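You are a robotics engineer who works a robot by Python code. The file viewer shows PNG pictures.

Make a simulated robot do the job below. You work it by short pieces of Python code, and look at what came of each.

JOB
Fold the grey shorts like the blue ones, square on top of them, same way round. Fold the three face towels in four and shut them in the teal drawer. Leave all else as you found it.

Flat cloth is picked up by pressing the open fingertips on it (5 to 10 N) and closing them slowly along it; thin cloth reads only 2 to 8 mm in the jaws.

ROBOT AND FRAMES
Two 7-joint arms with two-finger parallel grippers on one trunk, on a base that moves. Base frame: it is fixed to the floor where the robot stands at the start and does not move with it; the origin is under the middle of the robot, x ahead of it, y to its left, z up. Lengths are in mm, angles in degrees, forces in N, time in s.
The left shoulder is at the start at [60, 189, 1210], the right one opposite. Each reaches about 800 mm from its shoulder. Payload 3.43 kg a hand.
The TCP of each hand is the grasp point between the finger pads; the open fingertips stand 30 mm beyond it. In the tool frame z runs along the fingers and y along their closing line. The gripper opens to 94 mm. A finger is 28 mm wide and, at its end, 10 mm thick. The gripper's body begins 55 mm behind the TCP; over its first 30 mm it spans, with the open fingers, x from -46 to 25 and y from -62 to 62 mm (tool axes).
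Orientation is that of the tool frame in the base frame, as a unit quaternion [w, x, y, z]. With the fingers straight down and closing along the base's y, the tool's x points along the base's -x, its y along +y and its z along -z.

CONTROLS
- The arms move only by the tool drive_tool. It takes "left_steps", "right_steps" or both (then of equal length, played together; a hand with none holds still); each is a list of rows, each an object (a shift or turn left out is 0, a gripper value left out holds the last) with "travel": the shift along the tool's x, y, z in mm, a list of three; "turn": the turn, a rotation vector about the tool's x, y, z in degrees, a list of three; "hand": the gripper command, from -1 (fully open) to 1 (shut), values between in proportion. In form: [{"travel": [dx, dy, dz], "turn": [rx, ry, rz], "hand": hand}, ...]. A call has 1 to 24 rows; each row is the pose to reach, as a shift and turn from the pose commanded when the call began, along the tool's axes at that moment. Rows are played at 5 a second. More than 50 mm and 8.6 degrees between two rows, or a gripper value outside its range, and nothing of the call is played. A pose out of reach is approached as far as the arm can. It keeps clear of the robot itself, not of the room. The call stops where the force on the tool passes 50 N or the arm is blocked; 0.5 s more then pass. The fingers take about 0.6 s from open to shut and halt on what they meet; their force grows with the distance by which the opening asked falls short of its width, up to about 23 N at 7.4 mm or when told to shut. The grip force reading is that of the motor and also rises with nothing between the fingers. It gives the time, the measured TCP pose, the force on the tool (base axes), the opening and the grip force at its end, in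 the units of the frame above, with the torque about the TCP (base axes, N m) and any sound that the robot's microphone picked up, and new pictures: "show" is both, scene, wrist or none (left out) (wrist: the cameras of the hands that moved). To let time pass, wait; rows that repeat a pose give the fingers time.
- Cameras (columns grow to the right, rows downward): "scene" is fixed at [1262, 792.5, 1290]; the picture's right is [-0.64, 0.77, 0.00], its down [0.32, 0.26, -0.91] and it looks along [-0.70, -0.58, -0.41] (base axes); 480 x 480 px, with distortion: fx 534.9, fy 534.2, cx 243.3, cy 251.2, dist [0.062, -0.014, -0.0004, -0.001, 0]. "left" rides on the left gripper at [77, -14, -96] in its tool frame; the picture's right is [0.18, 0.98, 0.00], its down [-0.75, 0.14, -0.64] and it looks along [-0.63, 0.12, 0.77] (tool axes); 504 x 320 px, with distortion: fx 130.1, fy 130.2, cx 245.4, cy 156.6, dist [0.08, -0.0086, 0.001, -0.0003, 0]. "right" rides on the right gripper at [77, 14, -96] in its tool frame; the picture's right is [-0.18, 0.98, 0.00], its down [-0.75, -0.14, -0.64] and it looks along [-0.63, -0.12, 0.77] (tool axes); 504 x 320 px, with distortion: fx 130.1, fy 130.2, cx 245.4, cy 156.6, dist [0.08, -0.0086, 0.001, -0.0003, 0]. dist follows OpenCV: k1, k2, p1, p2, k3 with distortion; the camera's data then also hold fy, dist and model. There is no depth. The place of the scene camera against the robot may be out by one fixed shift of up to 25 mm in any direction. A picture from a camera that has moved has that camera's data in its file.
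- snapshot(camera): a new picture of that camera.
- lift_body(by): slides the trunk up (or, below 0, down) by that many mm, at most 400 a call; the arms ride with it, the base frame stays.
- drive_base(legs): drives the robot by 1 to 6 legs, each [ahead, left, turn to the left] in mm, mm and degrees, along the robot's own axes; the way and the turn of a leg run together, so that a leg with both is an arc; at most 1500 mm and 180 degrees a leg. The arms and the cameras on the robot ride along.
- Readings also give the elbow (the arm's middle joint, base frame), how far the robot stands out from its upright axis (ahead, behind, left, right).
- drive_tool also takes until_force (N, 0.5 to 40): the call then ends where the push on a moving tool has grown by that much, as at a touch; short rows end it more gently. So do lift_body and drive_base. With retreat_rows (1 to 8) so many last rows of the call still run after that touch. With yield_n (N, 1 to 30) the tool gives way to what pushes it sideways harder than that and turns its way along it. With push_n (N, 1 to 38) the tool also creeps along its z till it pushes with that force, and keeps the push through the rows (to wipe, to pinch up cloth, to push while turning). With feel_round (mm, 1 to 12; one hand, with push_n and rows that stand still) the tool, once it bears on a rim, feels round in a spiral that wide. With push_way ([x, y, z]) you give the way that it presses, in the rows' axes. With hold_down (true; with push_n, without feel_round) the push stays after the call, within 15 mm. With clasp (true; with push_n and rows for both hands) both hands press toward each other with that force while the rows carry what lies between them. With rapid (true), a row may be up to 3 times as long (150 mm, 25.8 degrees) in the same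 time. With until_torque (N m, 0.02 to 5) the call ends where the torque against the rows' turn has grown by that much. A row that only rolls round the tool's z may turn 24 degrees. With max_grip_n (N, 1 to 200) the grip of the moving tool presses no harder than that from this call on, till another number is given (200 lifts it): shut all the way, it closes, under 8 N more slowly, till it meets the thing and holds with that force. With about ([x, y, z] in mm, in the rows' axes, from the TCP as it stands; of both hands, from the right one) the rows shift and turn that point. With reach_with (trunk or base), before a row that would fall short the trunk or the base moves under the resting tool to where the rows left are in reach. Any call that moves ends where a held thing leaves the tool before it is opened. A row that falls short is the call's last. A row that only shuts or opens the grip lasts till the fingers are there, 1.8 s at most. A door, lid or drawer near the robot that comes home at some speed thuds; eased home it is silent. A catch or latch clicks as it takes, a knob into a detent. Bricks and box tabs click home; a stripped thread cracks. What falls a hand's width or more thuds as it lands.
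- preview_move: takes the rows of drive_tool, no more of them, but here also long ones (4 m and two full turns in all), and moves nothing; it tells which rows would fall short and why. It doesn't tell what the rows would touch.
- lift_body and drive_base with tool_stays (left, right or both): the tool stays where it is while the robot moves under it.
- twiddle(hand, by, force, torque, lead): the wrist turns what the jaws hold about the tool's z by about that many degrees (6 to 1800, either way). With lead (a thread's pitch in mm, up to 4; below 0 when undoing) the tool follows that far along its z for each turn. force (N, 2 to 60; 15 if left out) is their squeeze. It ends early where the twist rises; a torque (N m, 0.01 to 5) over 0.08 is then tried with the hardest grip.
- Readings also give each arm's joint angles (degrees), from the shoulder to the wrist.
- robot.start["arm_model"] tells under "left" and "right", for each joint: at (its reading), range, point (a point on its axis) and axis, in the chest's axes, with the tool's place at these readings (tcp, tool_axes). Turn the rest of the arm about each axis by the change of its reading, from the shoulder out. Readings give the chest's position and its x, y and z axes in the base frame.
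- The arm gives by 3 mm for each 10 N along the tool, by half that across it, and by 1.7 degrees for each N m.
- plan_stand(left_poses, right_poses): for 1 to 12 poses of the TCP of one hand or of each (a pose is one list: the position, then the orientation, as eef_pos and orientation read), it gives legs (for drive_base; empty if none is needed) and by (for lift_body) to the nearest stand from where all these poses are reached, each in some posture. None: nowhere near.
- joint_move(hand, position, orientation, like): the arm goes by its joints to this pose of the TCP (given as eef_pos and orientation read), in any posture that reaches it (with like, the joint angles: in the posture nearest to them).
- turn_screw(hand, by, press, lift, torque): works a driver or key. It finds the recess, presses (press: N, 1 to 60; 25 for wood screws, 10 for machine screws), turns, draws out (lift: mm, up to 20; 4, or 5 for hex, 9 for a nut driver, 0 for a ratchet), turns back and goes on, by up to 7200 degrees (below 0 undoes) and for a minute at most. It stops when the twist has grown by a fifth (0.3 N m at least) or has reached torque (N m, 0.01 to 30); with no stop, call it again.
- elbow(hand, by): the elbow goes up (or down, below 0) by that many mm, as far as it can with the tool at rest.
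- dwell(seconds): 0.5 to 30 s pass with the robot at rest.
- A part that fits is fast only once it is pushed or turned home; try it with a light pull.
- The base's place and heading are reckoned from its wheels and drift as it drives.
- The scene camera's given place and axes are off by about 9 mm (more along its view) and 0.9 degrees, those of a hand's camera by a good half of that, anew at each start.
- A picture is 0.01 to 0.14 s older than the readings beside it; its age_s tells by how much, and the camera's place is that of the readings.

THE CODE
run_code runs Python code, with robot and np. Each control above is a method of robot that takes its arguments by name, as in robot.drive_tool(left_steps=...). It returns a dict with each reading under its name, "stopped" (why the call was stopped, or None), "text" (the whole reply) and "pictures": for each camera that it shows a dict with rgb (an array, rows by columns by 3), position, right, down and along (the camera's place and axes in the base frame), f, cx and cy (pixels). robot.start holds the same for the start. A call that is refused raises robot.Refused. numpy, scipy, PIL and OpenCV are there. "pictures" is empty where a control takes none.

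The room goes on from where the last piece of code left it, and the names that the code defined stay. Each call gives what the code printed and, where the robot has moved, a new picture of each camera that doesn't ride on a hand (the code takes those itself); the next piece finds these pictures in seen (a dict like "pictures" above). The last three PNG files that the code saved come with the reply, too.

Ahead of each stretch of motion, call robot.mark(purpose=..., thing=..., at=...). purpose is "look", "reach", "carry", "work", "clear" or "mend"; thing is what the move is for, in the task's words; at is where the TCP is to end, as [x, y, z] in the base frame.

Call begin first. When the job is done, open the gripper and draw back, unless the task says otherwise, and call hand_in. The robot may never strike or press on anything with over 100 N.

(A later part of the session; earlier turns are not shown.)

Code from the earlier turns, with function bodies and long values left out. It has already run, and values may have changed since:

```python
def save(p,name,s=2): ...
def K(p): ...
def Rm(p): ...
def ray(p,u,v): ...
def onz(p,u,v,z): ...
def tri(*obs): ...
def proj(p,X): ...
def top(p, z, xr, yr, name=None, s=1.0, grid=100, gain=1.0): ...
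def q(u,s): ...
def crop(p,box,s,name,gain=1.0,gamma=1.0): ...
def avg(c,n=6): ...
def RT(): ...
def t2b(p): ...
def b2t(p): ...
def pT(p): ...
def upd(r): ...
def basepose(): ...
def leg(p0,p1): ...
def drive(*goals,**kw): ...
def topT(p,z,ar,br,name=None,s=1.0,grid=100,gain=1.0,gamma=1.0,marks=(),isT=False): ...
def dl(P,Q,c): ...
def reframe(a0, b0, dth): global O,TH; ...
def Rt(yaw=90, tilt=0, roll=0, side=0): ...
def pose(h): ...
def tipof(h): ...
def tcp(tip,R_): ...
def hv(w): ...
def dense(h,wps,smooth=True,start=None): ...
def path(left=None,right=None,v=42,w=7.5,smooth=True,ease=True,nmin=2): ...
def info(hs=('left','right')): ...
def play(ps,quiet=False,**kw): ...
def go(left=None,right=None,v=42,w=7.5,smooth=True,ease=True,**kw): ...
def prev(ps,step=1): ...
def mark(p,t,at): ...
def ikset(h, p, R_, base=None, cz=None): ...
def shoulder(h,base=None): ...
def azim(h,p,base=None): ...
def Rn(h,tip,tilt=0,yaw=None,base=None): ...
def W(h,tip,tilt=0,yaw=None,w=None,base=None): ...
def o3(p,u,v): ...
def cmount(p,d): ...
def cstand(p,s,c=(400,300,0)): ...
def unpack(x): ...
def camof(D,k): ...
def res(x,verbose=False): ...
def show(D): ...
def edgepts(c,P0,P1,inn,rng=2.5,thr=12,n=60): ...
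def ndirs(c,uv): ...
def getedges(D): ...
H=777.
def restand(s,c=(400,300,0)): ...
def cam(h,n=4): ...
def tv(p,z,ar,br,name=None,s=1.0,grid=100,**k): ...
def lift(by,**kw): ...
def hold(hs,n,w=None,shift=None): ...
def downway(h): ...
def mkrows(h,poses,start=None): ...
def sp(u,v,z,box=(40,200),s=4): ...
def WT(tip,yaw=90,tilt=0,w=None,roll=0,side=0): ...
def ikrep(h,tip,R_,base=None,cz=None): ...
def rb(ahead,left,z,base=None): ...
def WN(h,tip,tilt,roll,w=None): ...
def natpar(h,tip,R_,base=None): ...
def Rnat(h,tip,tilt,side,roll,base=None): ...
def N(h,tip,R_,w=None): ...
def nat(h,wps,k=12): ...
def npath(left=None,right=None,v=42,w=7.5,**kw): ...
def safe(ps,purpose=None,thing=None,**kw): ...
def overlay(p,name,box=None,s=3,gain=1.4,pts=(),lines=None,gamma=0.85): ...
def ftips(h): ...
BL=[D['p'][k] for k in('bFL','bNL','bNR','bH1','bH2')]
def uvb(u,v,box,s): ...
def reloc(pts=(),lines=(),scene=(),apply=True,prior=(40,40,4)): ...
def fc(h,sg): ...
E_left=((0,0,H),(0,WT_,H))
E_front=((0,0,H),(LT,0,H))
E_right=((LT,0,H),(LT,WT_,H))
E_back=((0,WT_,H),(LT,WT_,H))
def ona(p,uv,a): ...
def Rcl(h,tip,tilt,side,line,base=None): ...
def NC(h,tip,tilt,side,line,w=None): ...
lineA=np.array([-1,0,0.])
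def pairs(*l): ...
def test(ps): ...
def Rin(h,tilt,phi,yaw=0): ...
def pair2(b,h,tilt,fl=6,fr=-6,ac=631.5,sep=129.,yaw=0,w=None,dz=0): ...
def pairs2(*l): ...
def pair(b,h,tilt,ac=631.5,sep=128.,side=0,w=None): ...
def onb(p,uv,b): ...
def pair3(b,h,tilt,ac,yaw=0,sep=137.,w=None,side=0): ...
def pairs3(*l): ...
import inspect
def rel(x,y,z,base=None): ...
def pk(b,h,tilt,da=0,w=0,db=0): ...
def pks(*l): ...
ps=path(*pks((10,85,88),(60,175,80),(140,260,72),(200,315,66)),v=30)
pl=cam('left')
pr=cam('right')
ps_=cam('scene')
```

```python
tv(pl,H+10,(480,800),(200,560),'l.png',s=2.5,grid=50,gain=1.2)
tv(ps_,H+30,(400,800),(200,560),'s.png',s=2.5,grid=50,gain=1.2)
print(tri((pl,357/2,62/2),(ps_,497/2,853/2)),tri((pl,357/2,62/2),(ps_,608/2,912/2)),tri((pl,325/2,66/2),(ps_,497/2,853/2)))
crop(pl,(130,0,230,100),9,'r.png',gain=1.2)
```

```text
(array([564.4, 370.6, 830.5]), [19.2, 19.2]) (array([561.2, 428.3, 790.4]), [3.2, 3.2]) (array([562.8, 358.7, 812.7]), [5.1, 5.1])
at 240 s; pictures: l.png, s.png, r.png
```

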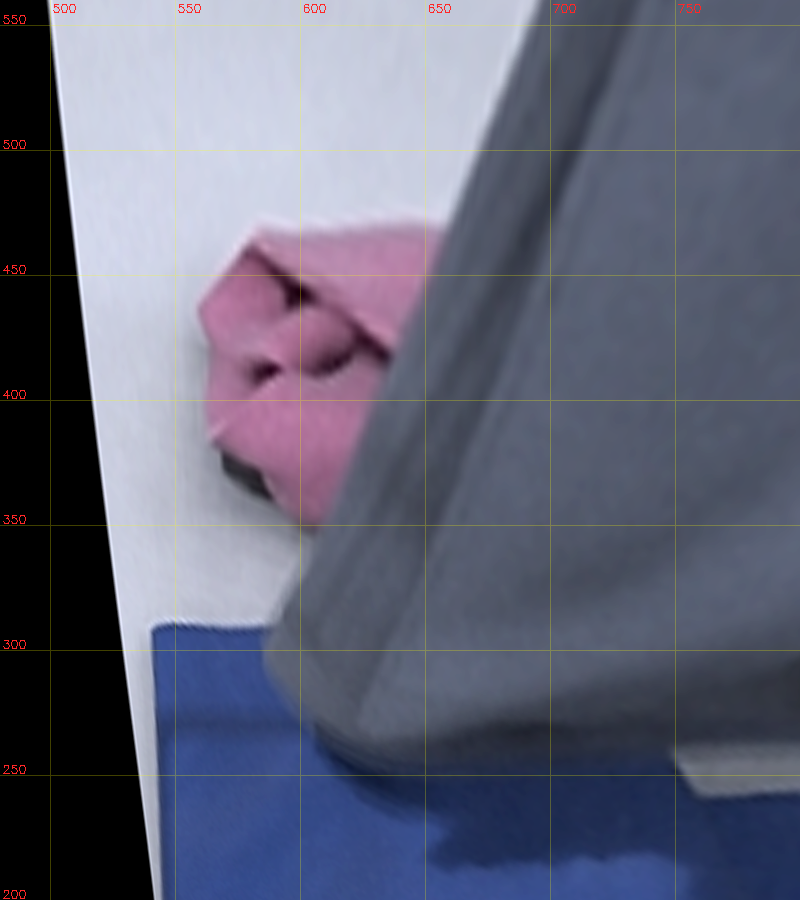

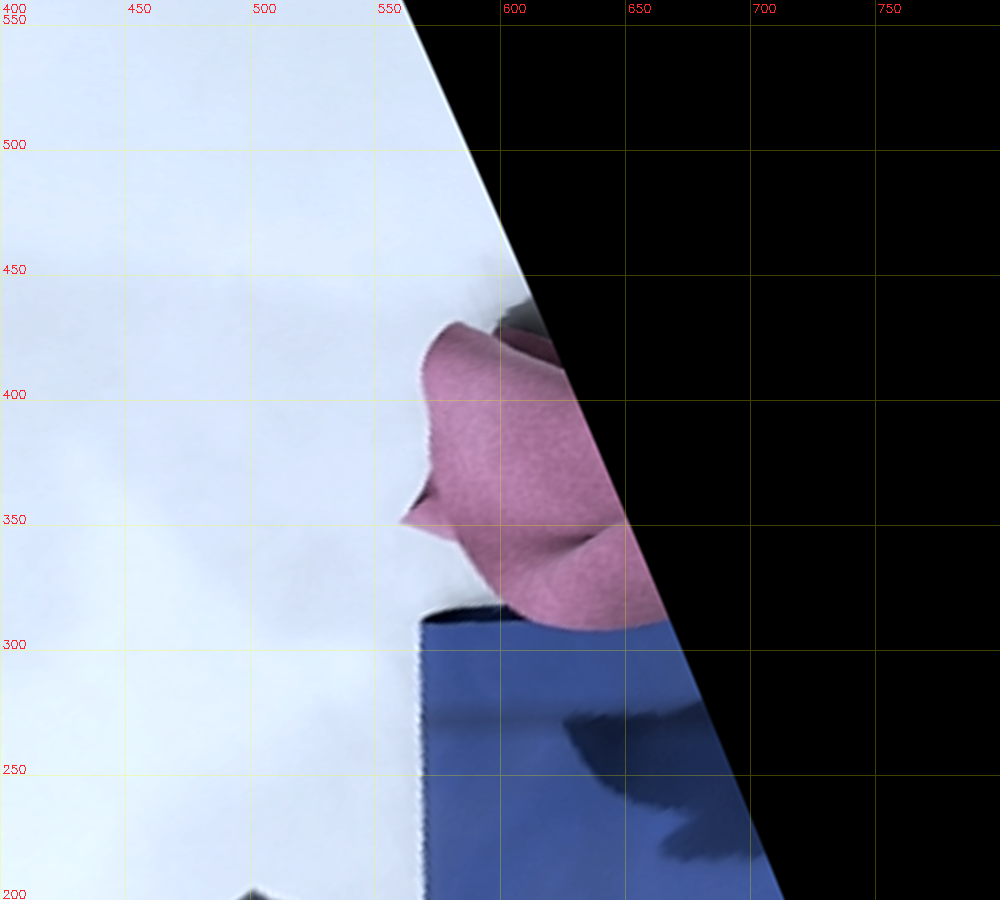

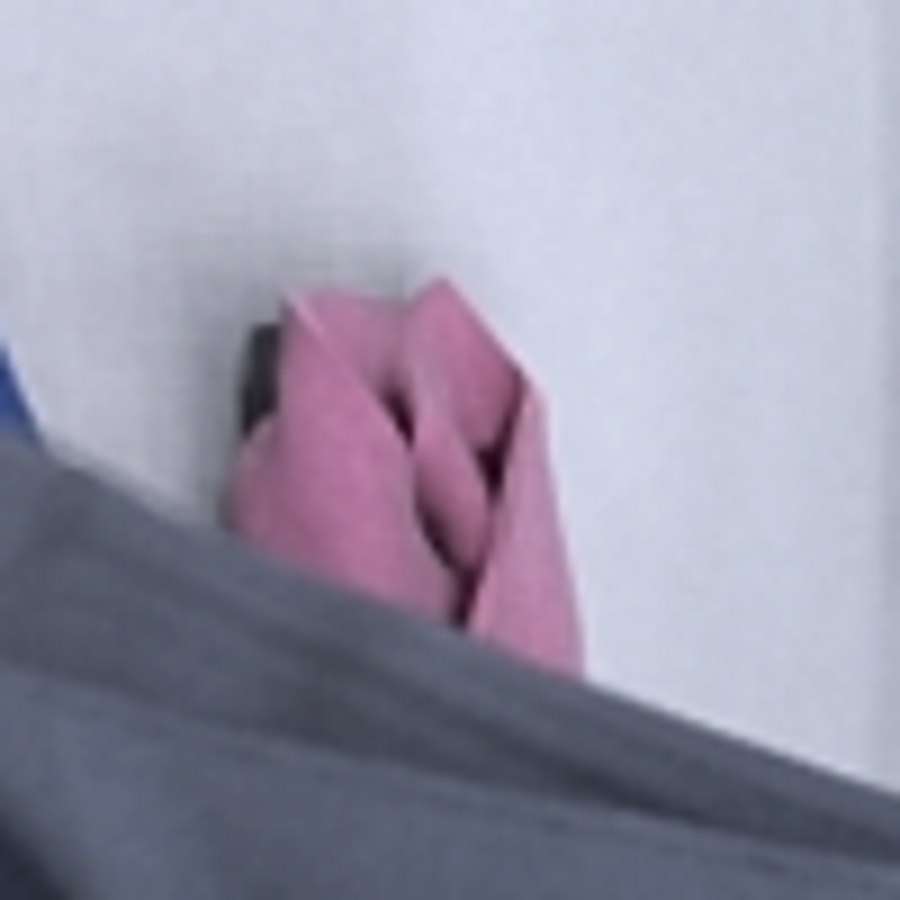

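```python
def pk(b,h,tilt,w=0,da=0,rot=3):
    r_=np.radians(rot)
    return WT((586+da,b,791+h+6),84+rot,tilt,w,90),WT((586+da+199*np.cos(r_),b+199*np.sin(r_),791+h),96+rot,tilt,w,-90)
print(ikrep('left',np.array([586,258,791+245]),Rt(87,76,90)),ikrep('right',np.array([785,272,791+240]),Rt(99,76,-90)))
ps=path(*pks((250,268,73,0,-5),(260,232,76,0,-7,4),(240,196,76,0,-6,4)),v=22)
safe(ps,'carry','grey shorts')
pl=cam('left');pr=cam('right');ps_=cam('scene')
overlay(pl,'l.png',s=2,gain=1.3,pts=BL);overlay(pr,'r.png',s=2,gain=1.3,pts=BL);overlay(ps_,'s.png',(0,200,320,480),s=3.5,gain=1.4,pts=list(BL))
```

```text
j1 -8 j2 58..84 j5 -12..-9 j6 -32..-24 j7 97..100 j1 -6 j2 64..87 j5 -7..-6 j6 -29..-23 j7 -86..-84
rows 9 t 243.0 stopped None ["left joints allow a turn about the tool's z of: [70.0, -270.0]", "right joints allow a turn about the tool's z of: [260.0, -80.0]"] chest z 1192.6
left tip [578.8 240.  993. ] z [ 0.03  0.97 -0.24] F [ 0.4  0.4 -0.4] w 10.6 g 19.8 J [-8, 65, 20, 55, 10, -37, -97]
right tip [777.4 253.1 987.5] z [-0.17  0.96 -0.24] F [-3.4 -1.2 -0.5] w 12.9 g 19.7 J [-7, 71, 15, 52, -5, -34, -86]
at 244 s; pictures: scene, l.png, r.png, s.png
```

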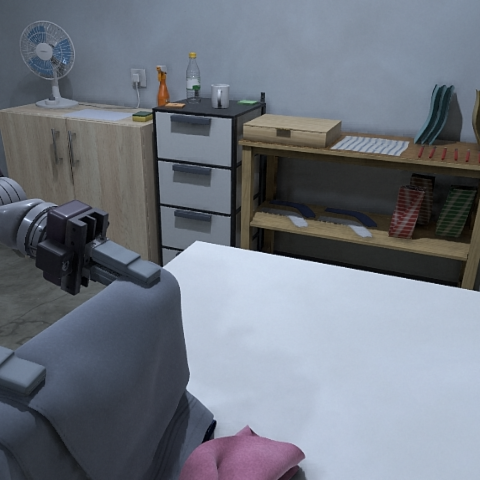

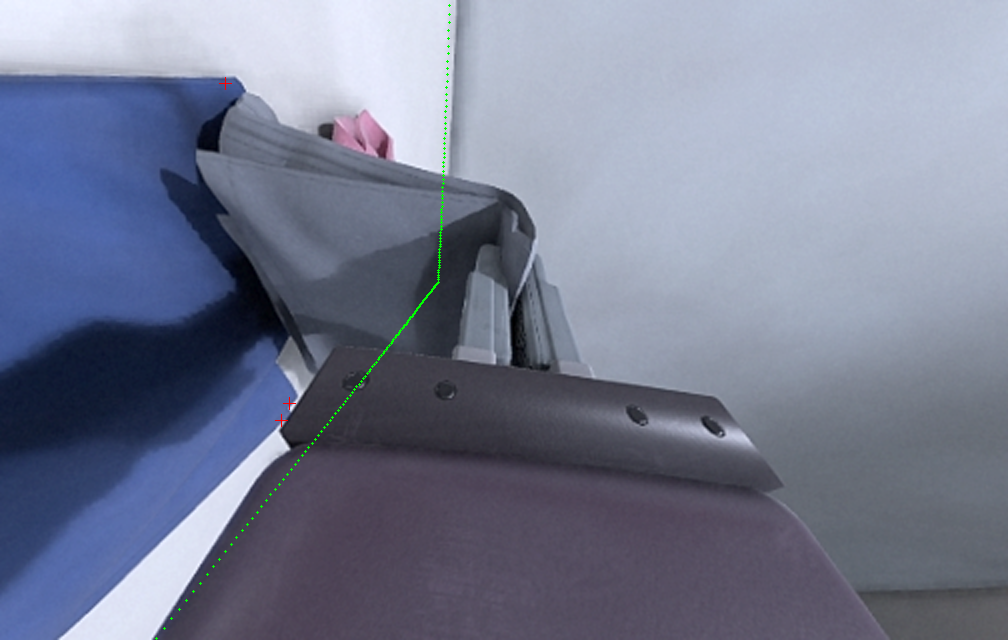

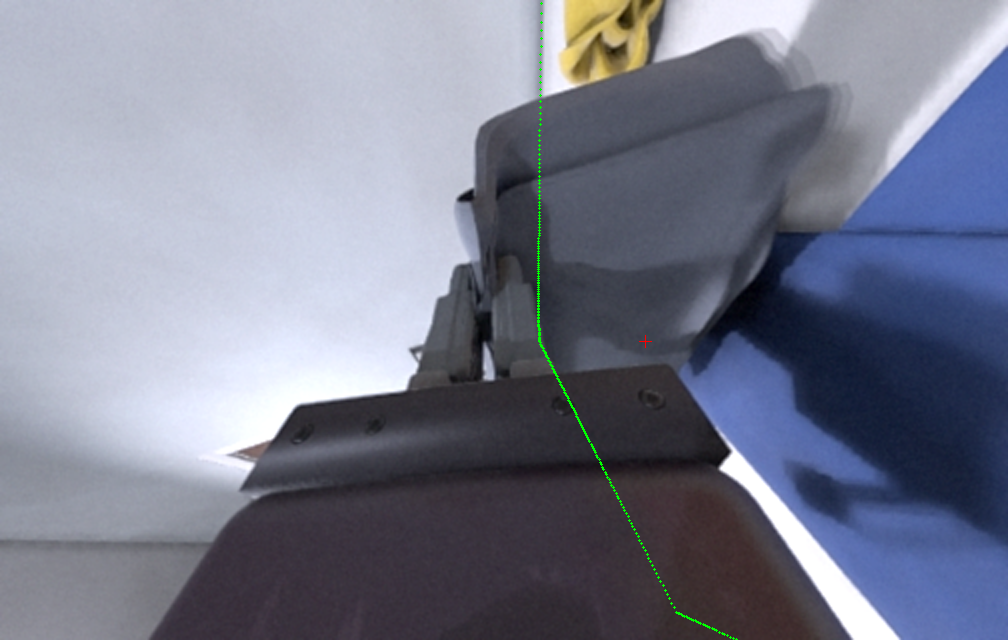

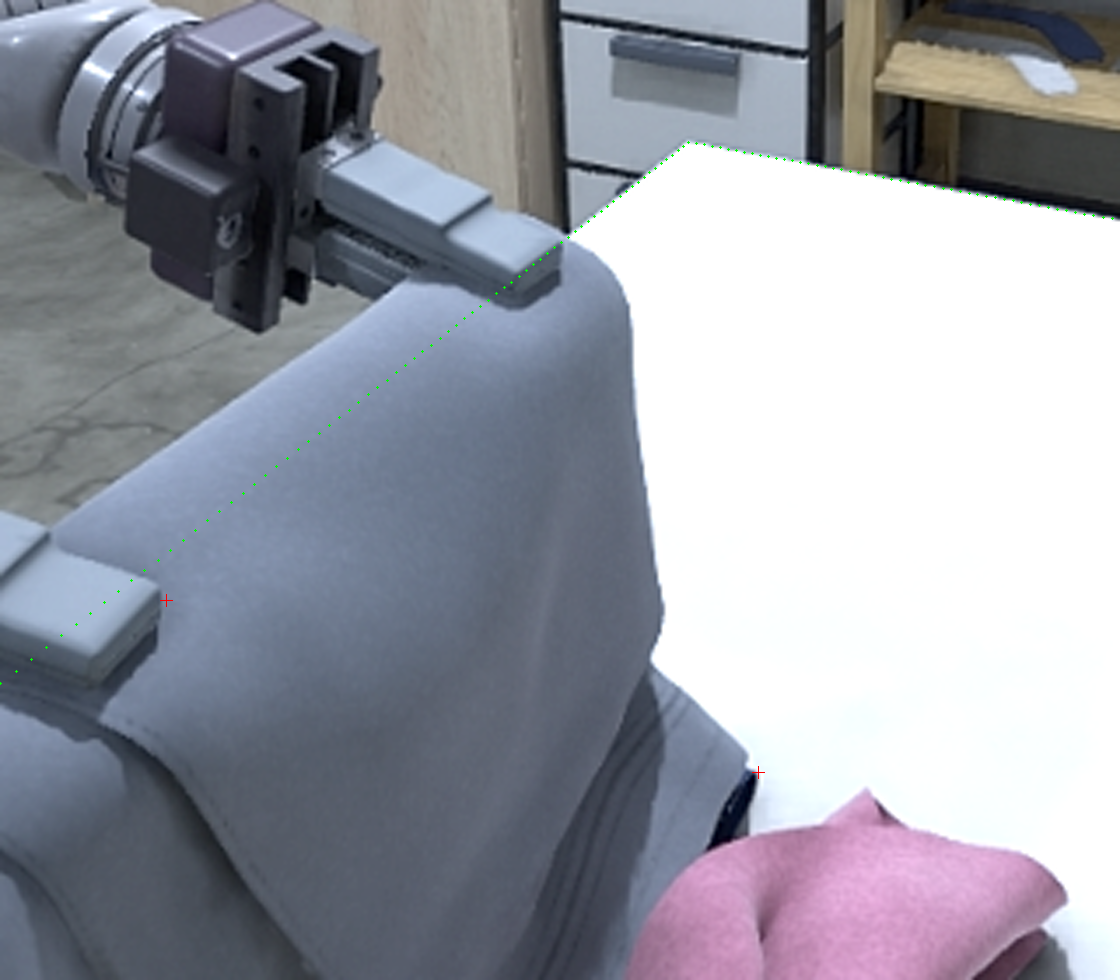

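```python
ps=path(*pks((220,160,76,0,-5,4),(165,105,77,0,-3,3.5),(112,55,78,0,-1,3),(72,27,79,0,0,3)),v=22)
safe(ps,'carry','grey shorts')
pl=cam('left');pr=cam('right');ps_=cam('scene')
overlay(pl,'l.png',(100,0,400,220),s=3.4,gain=1.3,pts=BL);overlay(pr,'r.png',(100,0,400,220),s=3.4,gain=1.3,pts=BL);overlay(ps_,'s.png',(0,240,320,480),s=3.5,gain=1.4,pts=list(BL))
```

```text
rows 13 t 247.5 stopped None ["left joints allow a turn about the tool's z of: [80.0, -260.0]", "right joints allow a turn about the tool's z of: [260.0, -80.0]"] chest z 1192.7
left tip [585.8  71.1 825.3] z [ 0.05  0.98 -0.2 ] F [1.  0.5 0.2] w 10.5 g 19.6 J [-12, 74, 40, 62, 10, -75, -91]
right tip [785.5  82.2 817.9] z [-0.15  0.97 -0.19] F [-3.1 -1.3  0.7] w 12.8 g 20.5 J [-9, 78, 36, 61, 0, -73, -90]
at 248 s; pictures: scene, l.png, r.png, s.png
```

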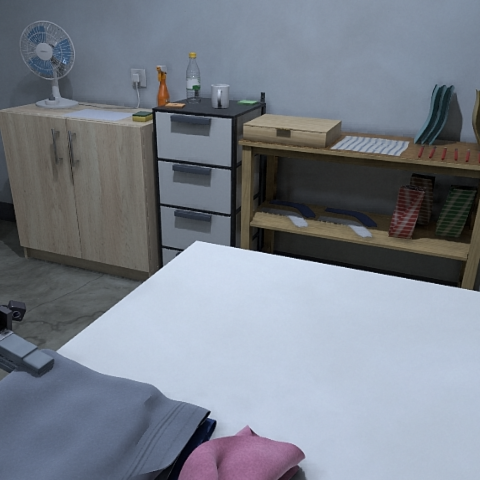

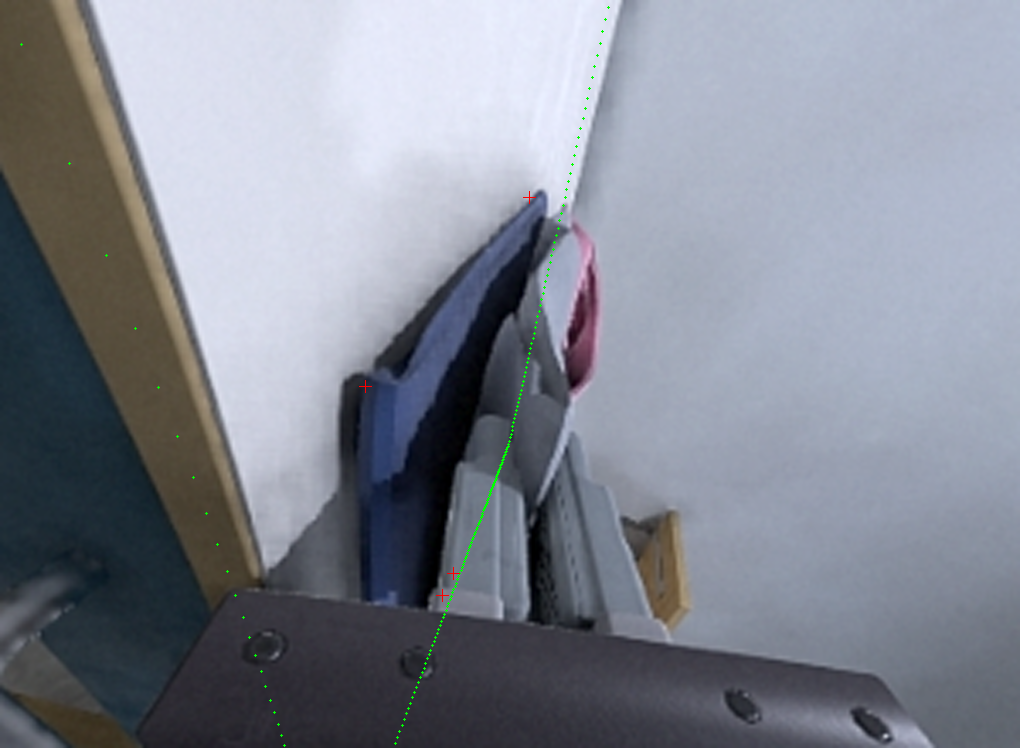

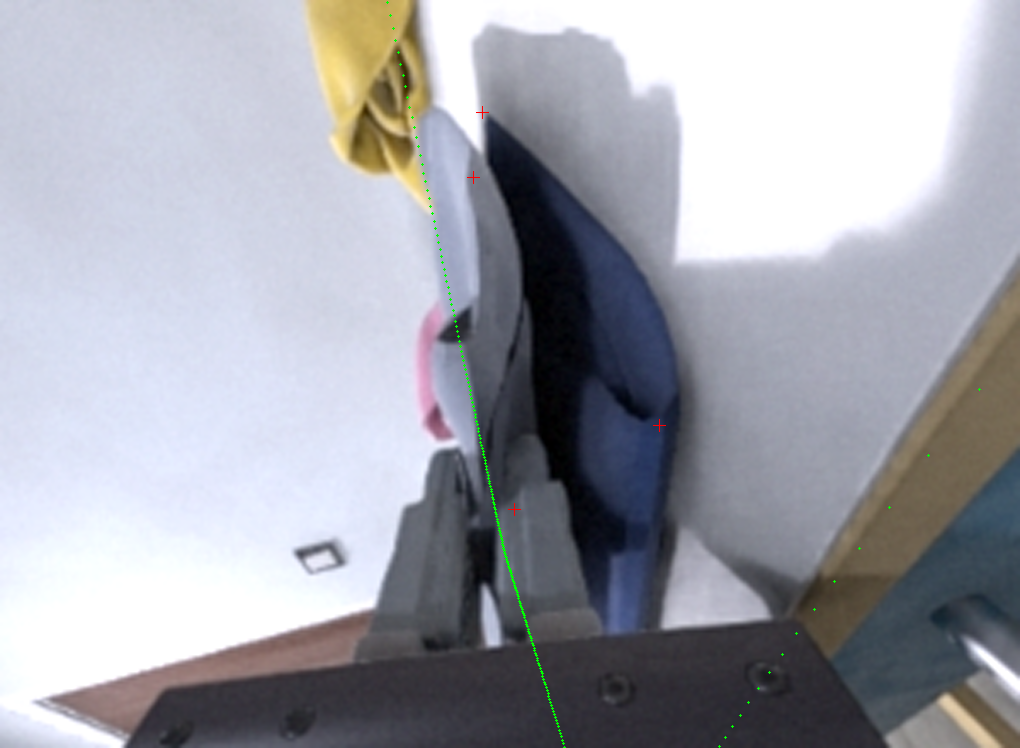

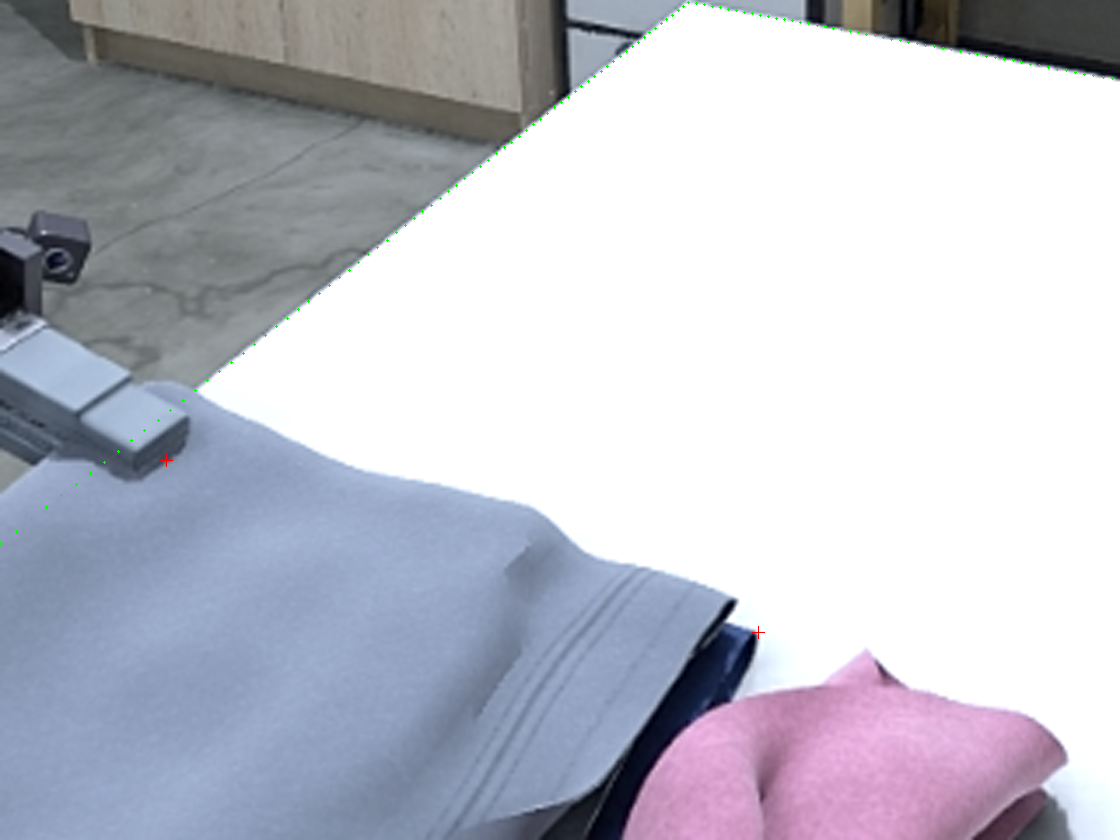

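```python
print(tri((pl,566/3.4+100,205/3.4),(ps_,736/3.5,600/3.5+240)))
ps=path(*pks((69,20,81,0,-1,3),(69,22,82,24,-1,3),(69,22,82,24,-1,3)),v=6)
print(len(ps['left']))
safe(ps,'carry','grey shorts')
ps=path(*pks((45,20,84,25,-1,3),(10,22,84,28,-1,3),(-15,45,84,34,-1,3)),v=18)
safe(ps,'clear','grey shorts')
pl=cam('left');pr=cam('right');ps_=cam('scene')
overlay(pl,'l.png',(100,0,400,220),s=3.4,gain=1.3,pts=BL);overlay(pr,'r.png',(100,0,400,220),s=3.4,gain=1.3,pts=BL);overlay(ps_,'s.png',(0,240,320,480),s=3.5,gain=1.4,pts=list(BL))
```

```text
(array([547.8, 297.6, 805.7]), [5.2, 5.2])
3
rows 3 t 249.5 stopped None ["left joints allow a turn about the tool's z of: [80.0, -260.0]", "right joints allow a turn about the tool's z of: [260.0, -80.0]"] chest z 1192.6
left tip [584.8  69.6 818.7] z [ 0.06  0.99 -0.13] F [-0.5  0.3  0.4] w 23.5 g 0.0 J [-12, 79, 39, 58, 9, -78, -90]
right tip [784.1  79.2 814.4] z [-0.16  0.98 -0.13] F [-2.2 -0.8  3.3] w 23.2 g 0.1 J [-10, 82, 35, 57, 1, -77, -90]
rows 7 t 251.8 stopped None ["left joints allow a turn about the tool's z of: [80.0, -260.0]", "right joints allow a turn about the tool's z of: [260.0, -80.0]"] chest z 1192.6
left tip [585.2 -15.1 842.1] z [ 0.05  0.99 -0.1 ] F [-0.6  0.4  0.1] w 32.6 g 0.2 J [-17, 69, 51, 70, 14, -94, -87]
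right tip [783.3  -4.4 834.8] z [-0.15  0.98 -0.11] F [-2.3 -1.9  0.9] w 33.0 g 0.1 J [-13, 72, 48, 70, 4, -94, -89]
at 252 s; pictures: scene, l.png, r.png, s.png
```

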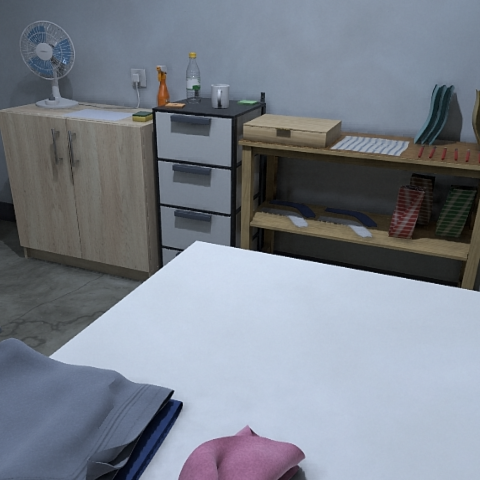

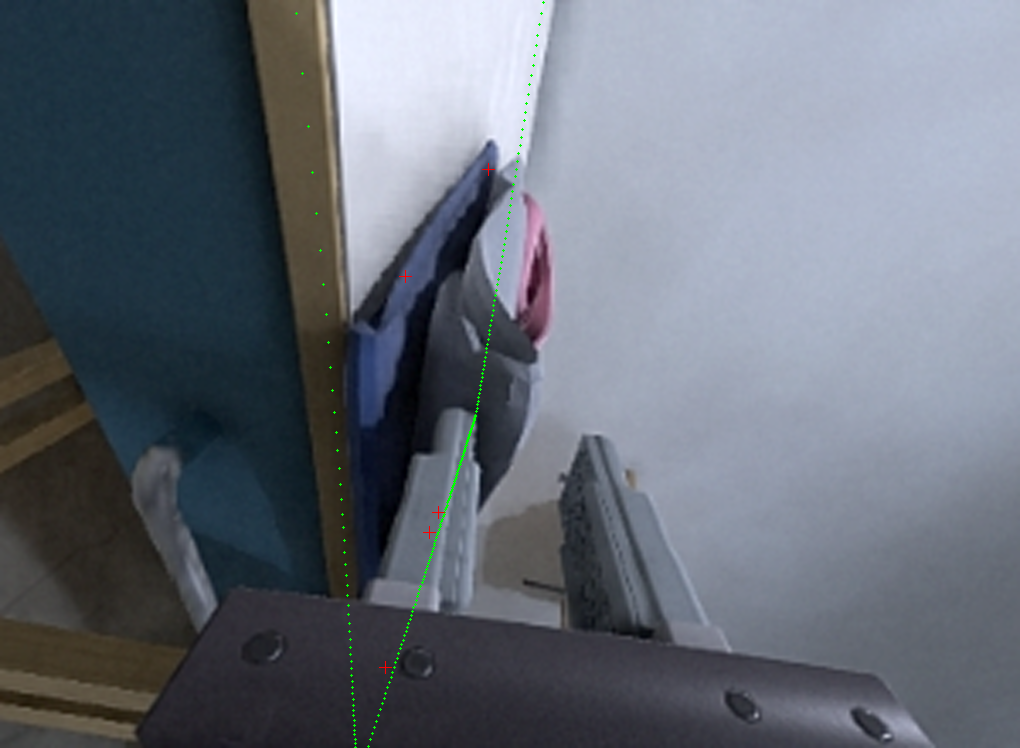

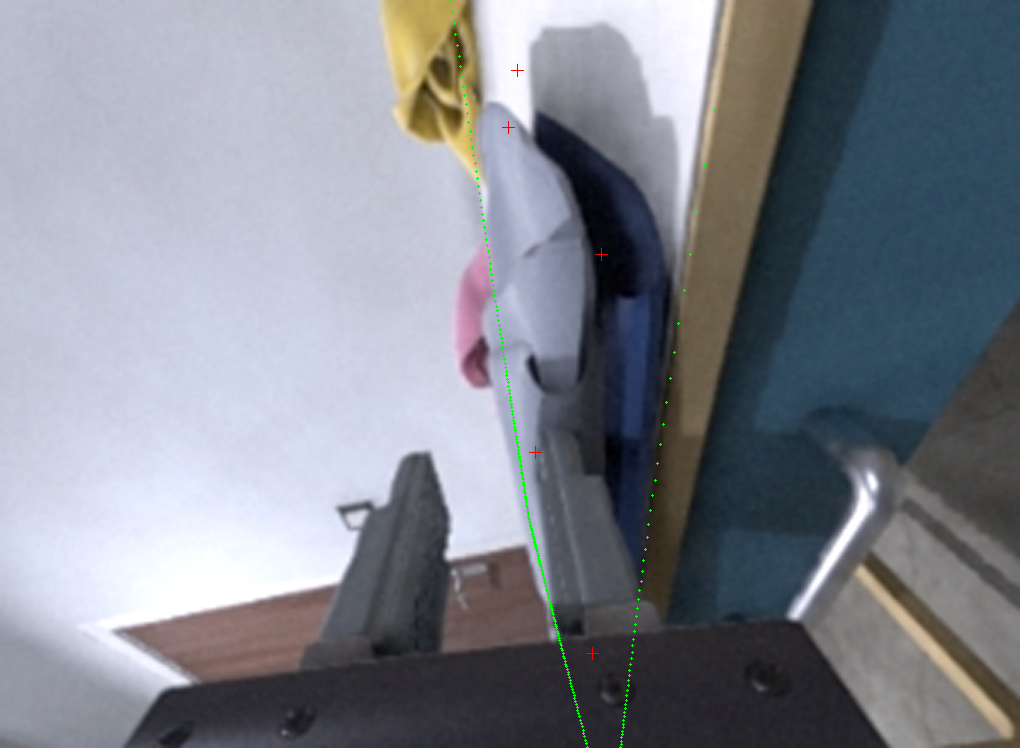

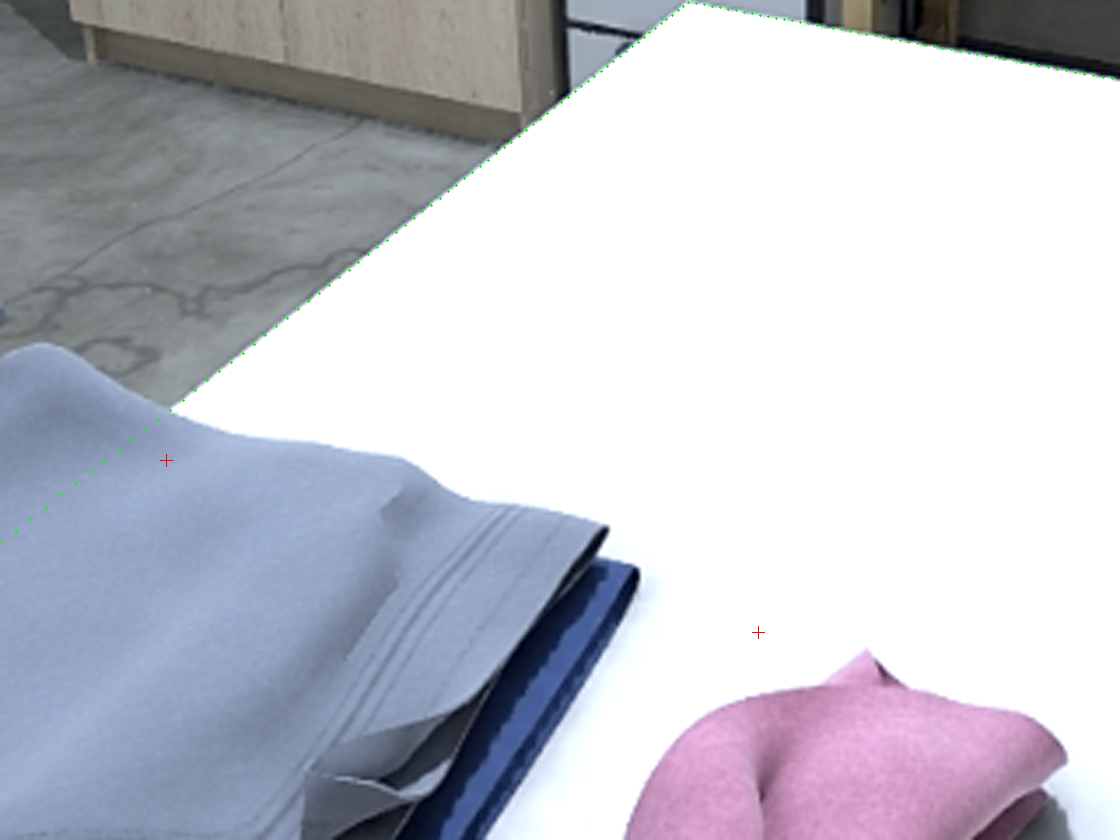

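```python
print(onz(ps_,638/3.5,570/3.5+240,791),onz(ps_,607/3.5,526/3.5+240,806))
ps=path(*pks((-55,44,76,30,-1,3),(-70,90,66,10,-1,3)),v=40)
print(ikrep('left',np.array([585,-70,791+96]),Rt(87,66,90)))
safe(ps,'mend','grey shorts')
pl=cam('left');pr=cam('right');ps_=cam('scene')
overlay(pl,'l.png',(100,0,400,220),s=3.4,gain=1.3,pts=BL);overlay(pr,'r.png',(100,0,400,220),s=3.4,gain=1.3,pts=BL);overlay(ps_,'s.png',(0,240,320,480),s=3.5,gain=1.4,pts=list(BL))
```

```text
[539.38188951 249.51396361 791.        ] [537.38770247 235.42317543 806.        ]
j1 -20 j2 18..88 j5 -17..-15 j6 -94..-66 j7 82..90
rows 4 t 253.1 stopped None ["left joints allow a turn about the tool's z of: [80.0, -260.0]", "right joints allow a turn about the tool's z of: [260.0, -80.0]"] chest z 1192.5
left tip [585.3 -69.7 886.7] z [ 0.04  0.91 -0.41] F [-0.2  0.3  0.3] w 10.2 g 0.1 J [-20, 43, 55, 98, 16, -81, -86]
right tip [784.6 -59.6 880.8] z [-0.15  0.9  -0.41] F [-2.  -1.3  0.4] w 9.4 g 0.0 J [-15, 46, 52, 98, 5, -82, -88]
at 253 s; pictures: scene, l.png, r.png, s.png
```

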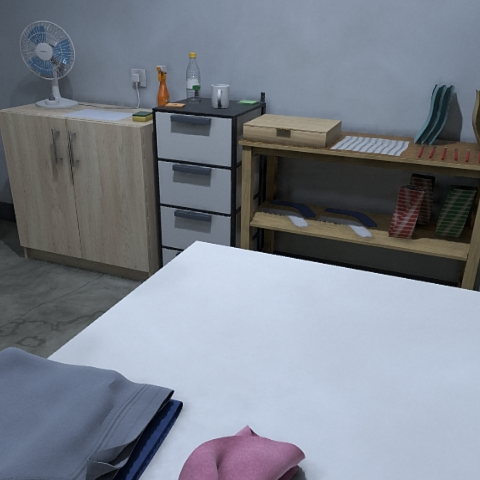

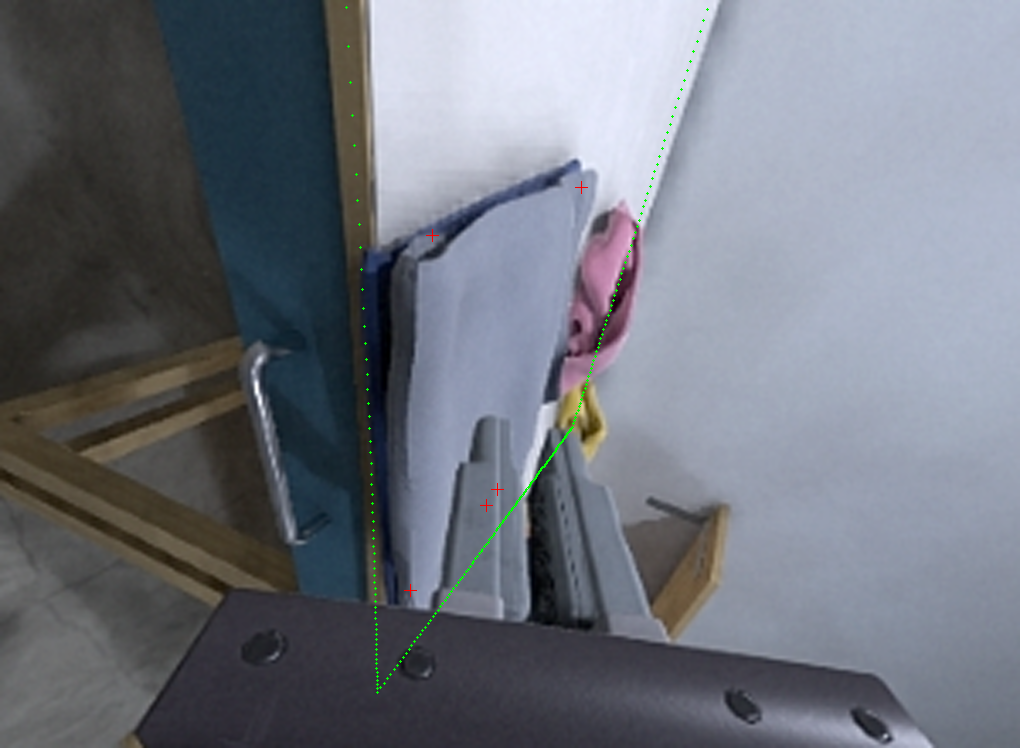

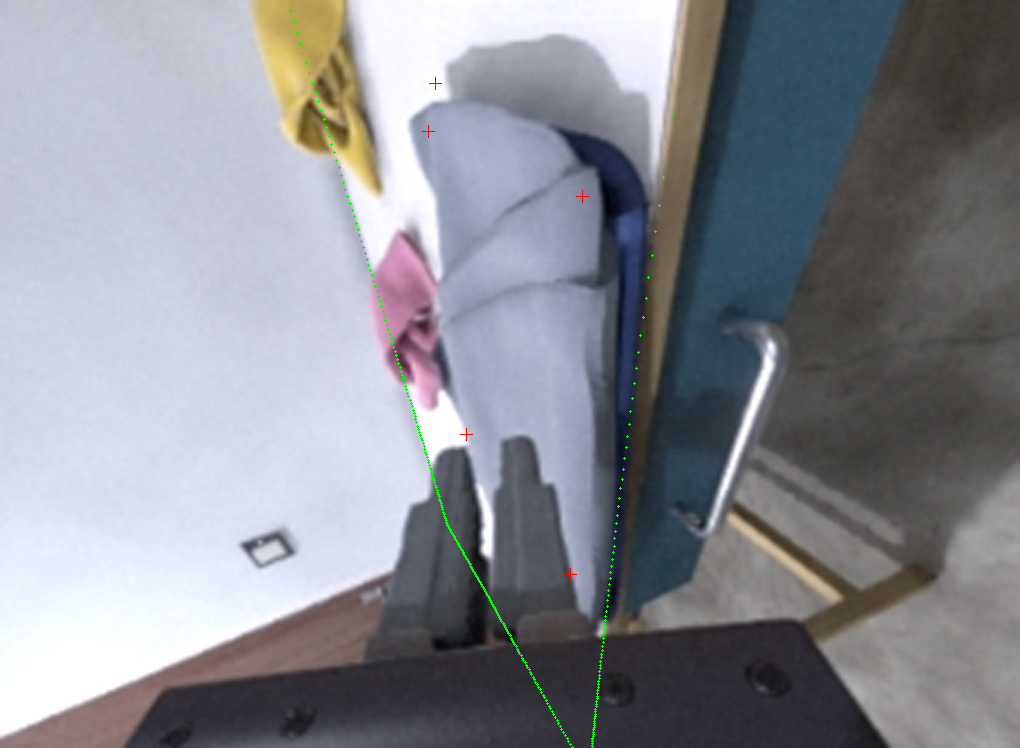

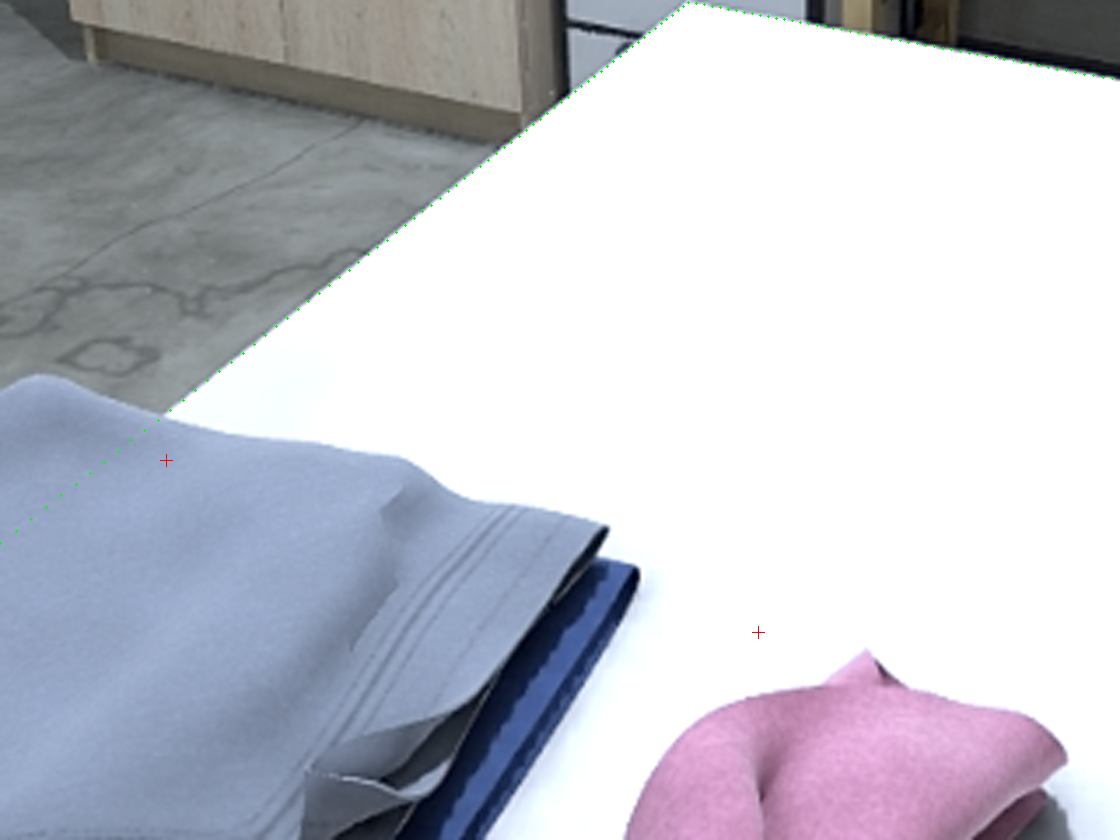

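```python
mark('mend','grey shorts',(760,110,H+190))
lift(108)
drive((672,-310,90.3))
def up(h,tip,tilt,w,line=None):
    return NC(h,tip,tilt,0,line,w)
info()
for t in (10,20,30):
    print(t,ikrep('left',np.array([600,120,H+170]),Rnat('left',np.array([600,120,H+170]),t,0,90)),ikrep('left',np.array([600,120,H+30]),Rnat('left',np.array([600,120,H+30]),t,0,90)),ikrep('left',np.array([600,180,H+30]),Rnat('left',np.array([600,180,H+30]),t,0,90)))
pl=cam('left');pr=cam('right');ps_=cam('scene')
overlay(pl,'l.png',s=2,gain=1.3,pts=BL);overlay(pr,'r.png',s=2,gain=1.3,pts=BL)
```

```text
lift 108 None chest z 1297.3
legs [[239.9  15.7   0. ]] stopped None base [ 671.1 -305.    90.6]
left tip [567.9 177.9 993.7] z [ 0.04  0.91 -0.41] F [-0.6  0.9  0.2] w 10.2 g 0.0 J [-20, 44, 53, 101, 16, -83, -85]
right tip [766.5 189.6 987.8] z [-0.15  0.9  -0.41] F [-2.  -0.7  0.8] w 9.4 g 0.1 J [-15, 47, 49, 101, 6, -83, -88]
10 j1 -18 j2 9..69 j5 -0..0 j6 -5..21 j7 90..90 j1 -18 j2 46..94 j5 -0..0 j6 -12..13 j7 90..90 j1 -16 j2 58..96 j5 -0..0 j6 -0..18 j7 90..90
20 j1 -18 j2 4..70 j5 -0..0 j6 -24..3 j7 90..90 j1 -18 j2 44..96 j5 0..0 j6 -31..-5 j7 90..90 j1 -16 j2 54..96 j5 -0..0 j6 -19..1 j7 90..90
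30 j1 -18 j2 3..74 j5 0..0 j6 -43..-14 j7 90..90 j1 -18 j2 45..100 j5 0..0 j6 -49..-23 j7 90..90 j1 -16 j2 52..99 j5 0..0 j6 -36..-14 j7 90..90
at 257 s; pictures: scene, l.png, r.png
```

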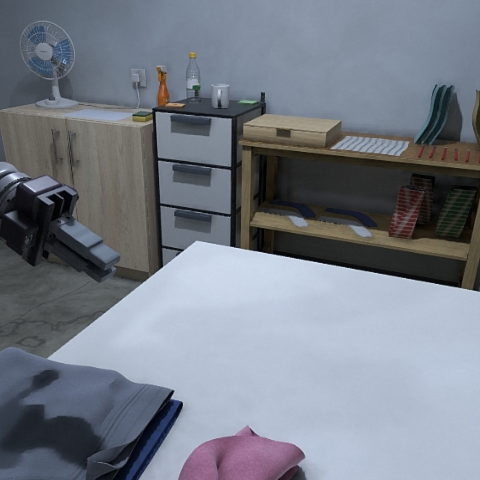

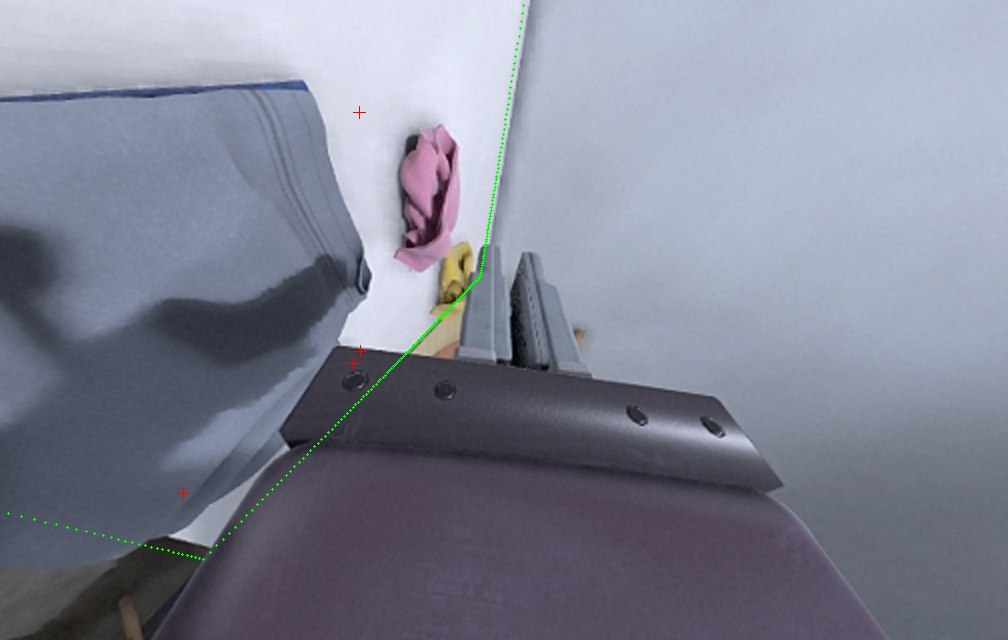

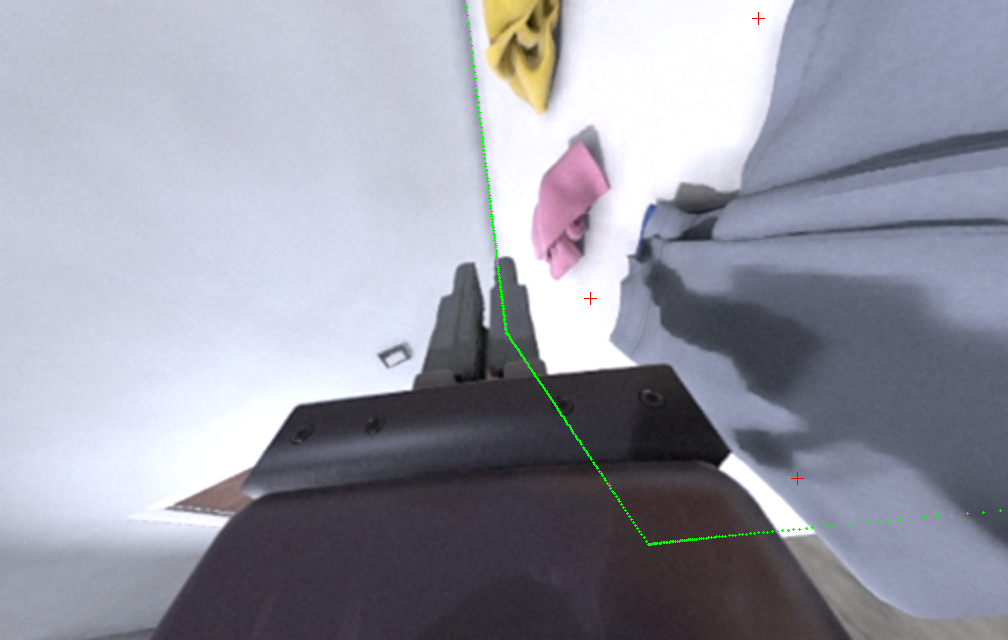

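```python
ps=npath([NC('left',(585,140,H+190),35,0,lineA,40),NC('left',(590,110,H+150),14,0,lineA,60)],[NC('right',(760,140,H+190),35,0,lineA,40),NC('right',(765,110,H+150),14,0,lineA,60)])
safe(ps,'mend','grey shorts')
pl=cam('left');pr=cam('right');ps_=cam('scene')
tv(pl,H+25,(480,920),(-80,340),'l.png',s=2.2,grid=50,gain=1.3);tv(pr,H+25,(480,920),(-80,340),'r.png',s=2.2,grid=50,gain=1.3);overlay(ps_,'s.png',(0,240,320,480),s=3.5,gain=1.4,pts=ftips('left'))
```

```text
rows 9 t 258.8 stopped None ["left joints allow a turn about the tool's z of: [90.0, -240.0]", "right joints allow a turn about the tool's z of: [240.0, -90.0]"] chest z 1298.1
left tip [590.3 108.1 928.2] z [ 0.07  0.23 -0.97] F [ 0.1 -0.   0.5] w 60.1 g 0.1 J [-17, 41, 33, 104, 0, -12, -74]
right tip [765.2 108.3 927.9] z [-0.06  0.24 -0.97] F [-0.8  0.1  0.3] w 60.3 g 0.0 J [-16, 42, 31, 106, 1, -14, -76]
at 259 s; pictures: scene, l.png, r.png, s.png
```

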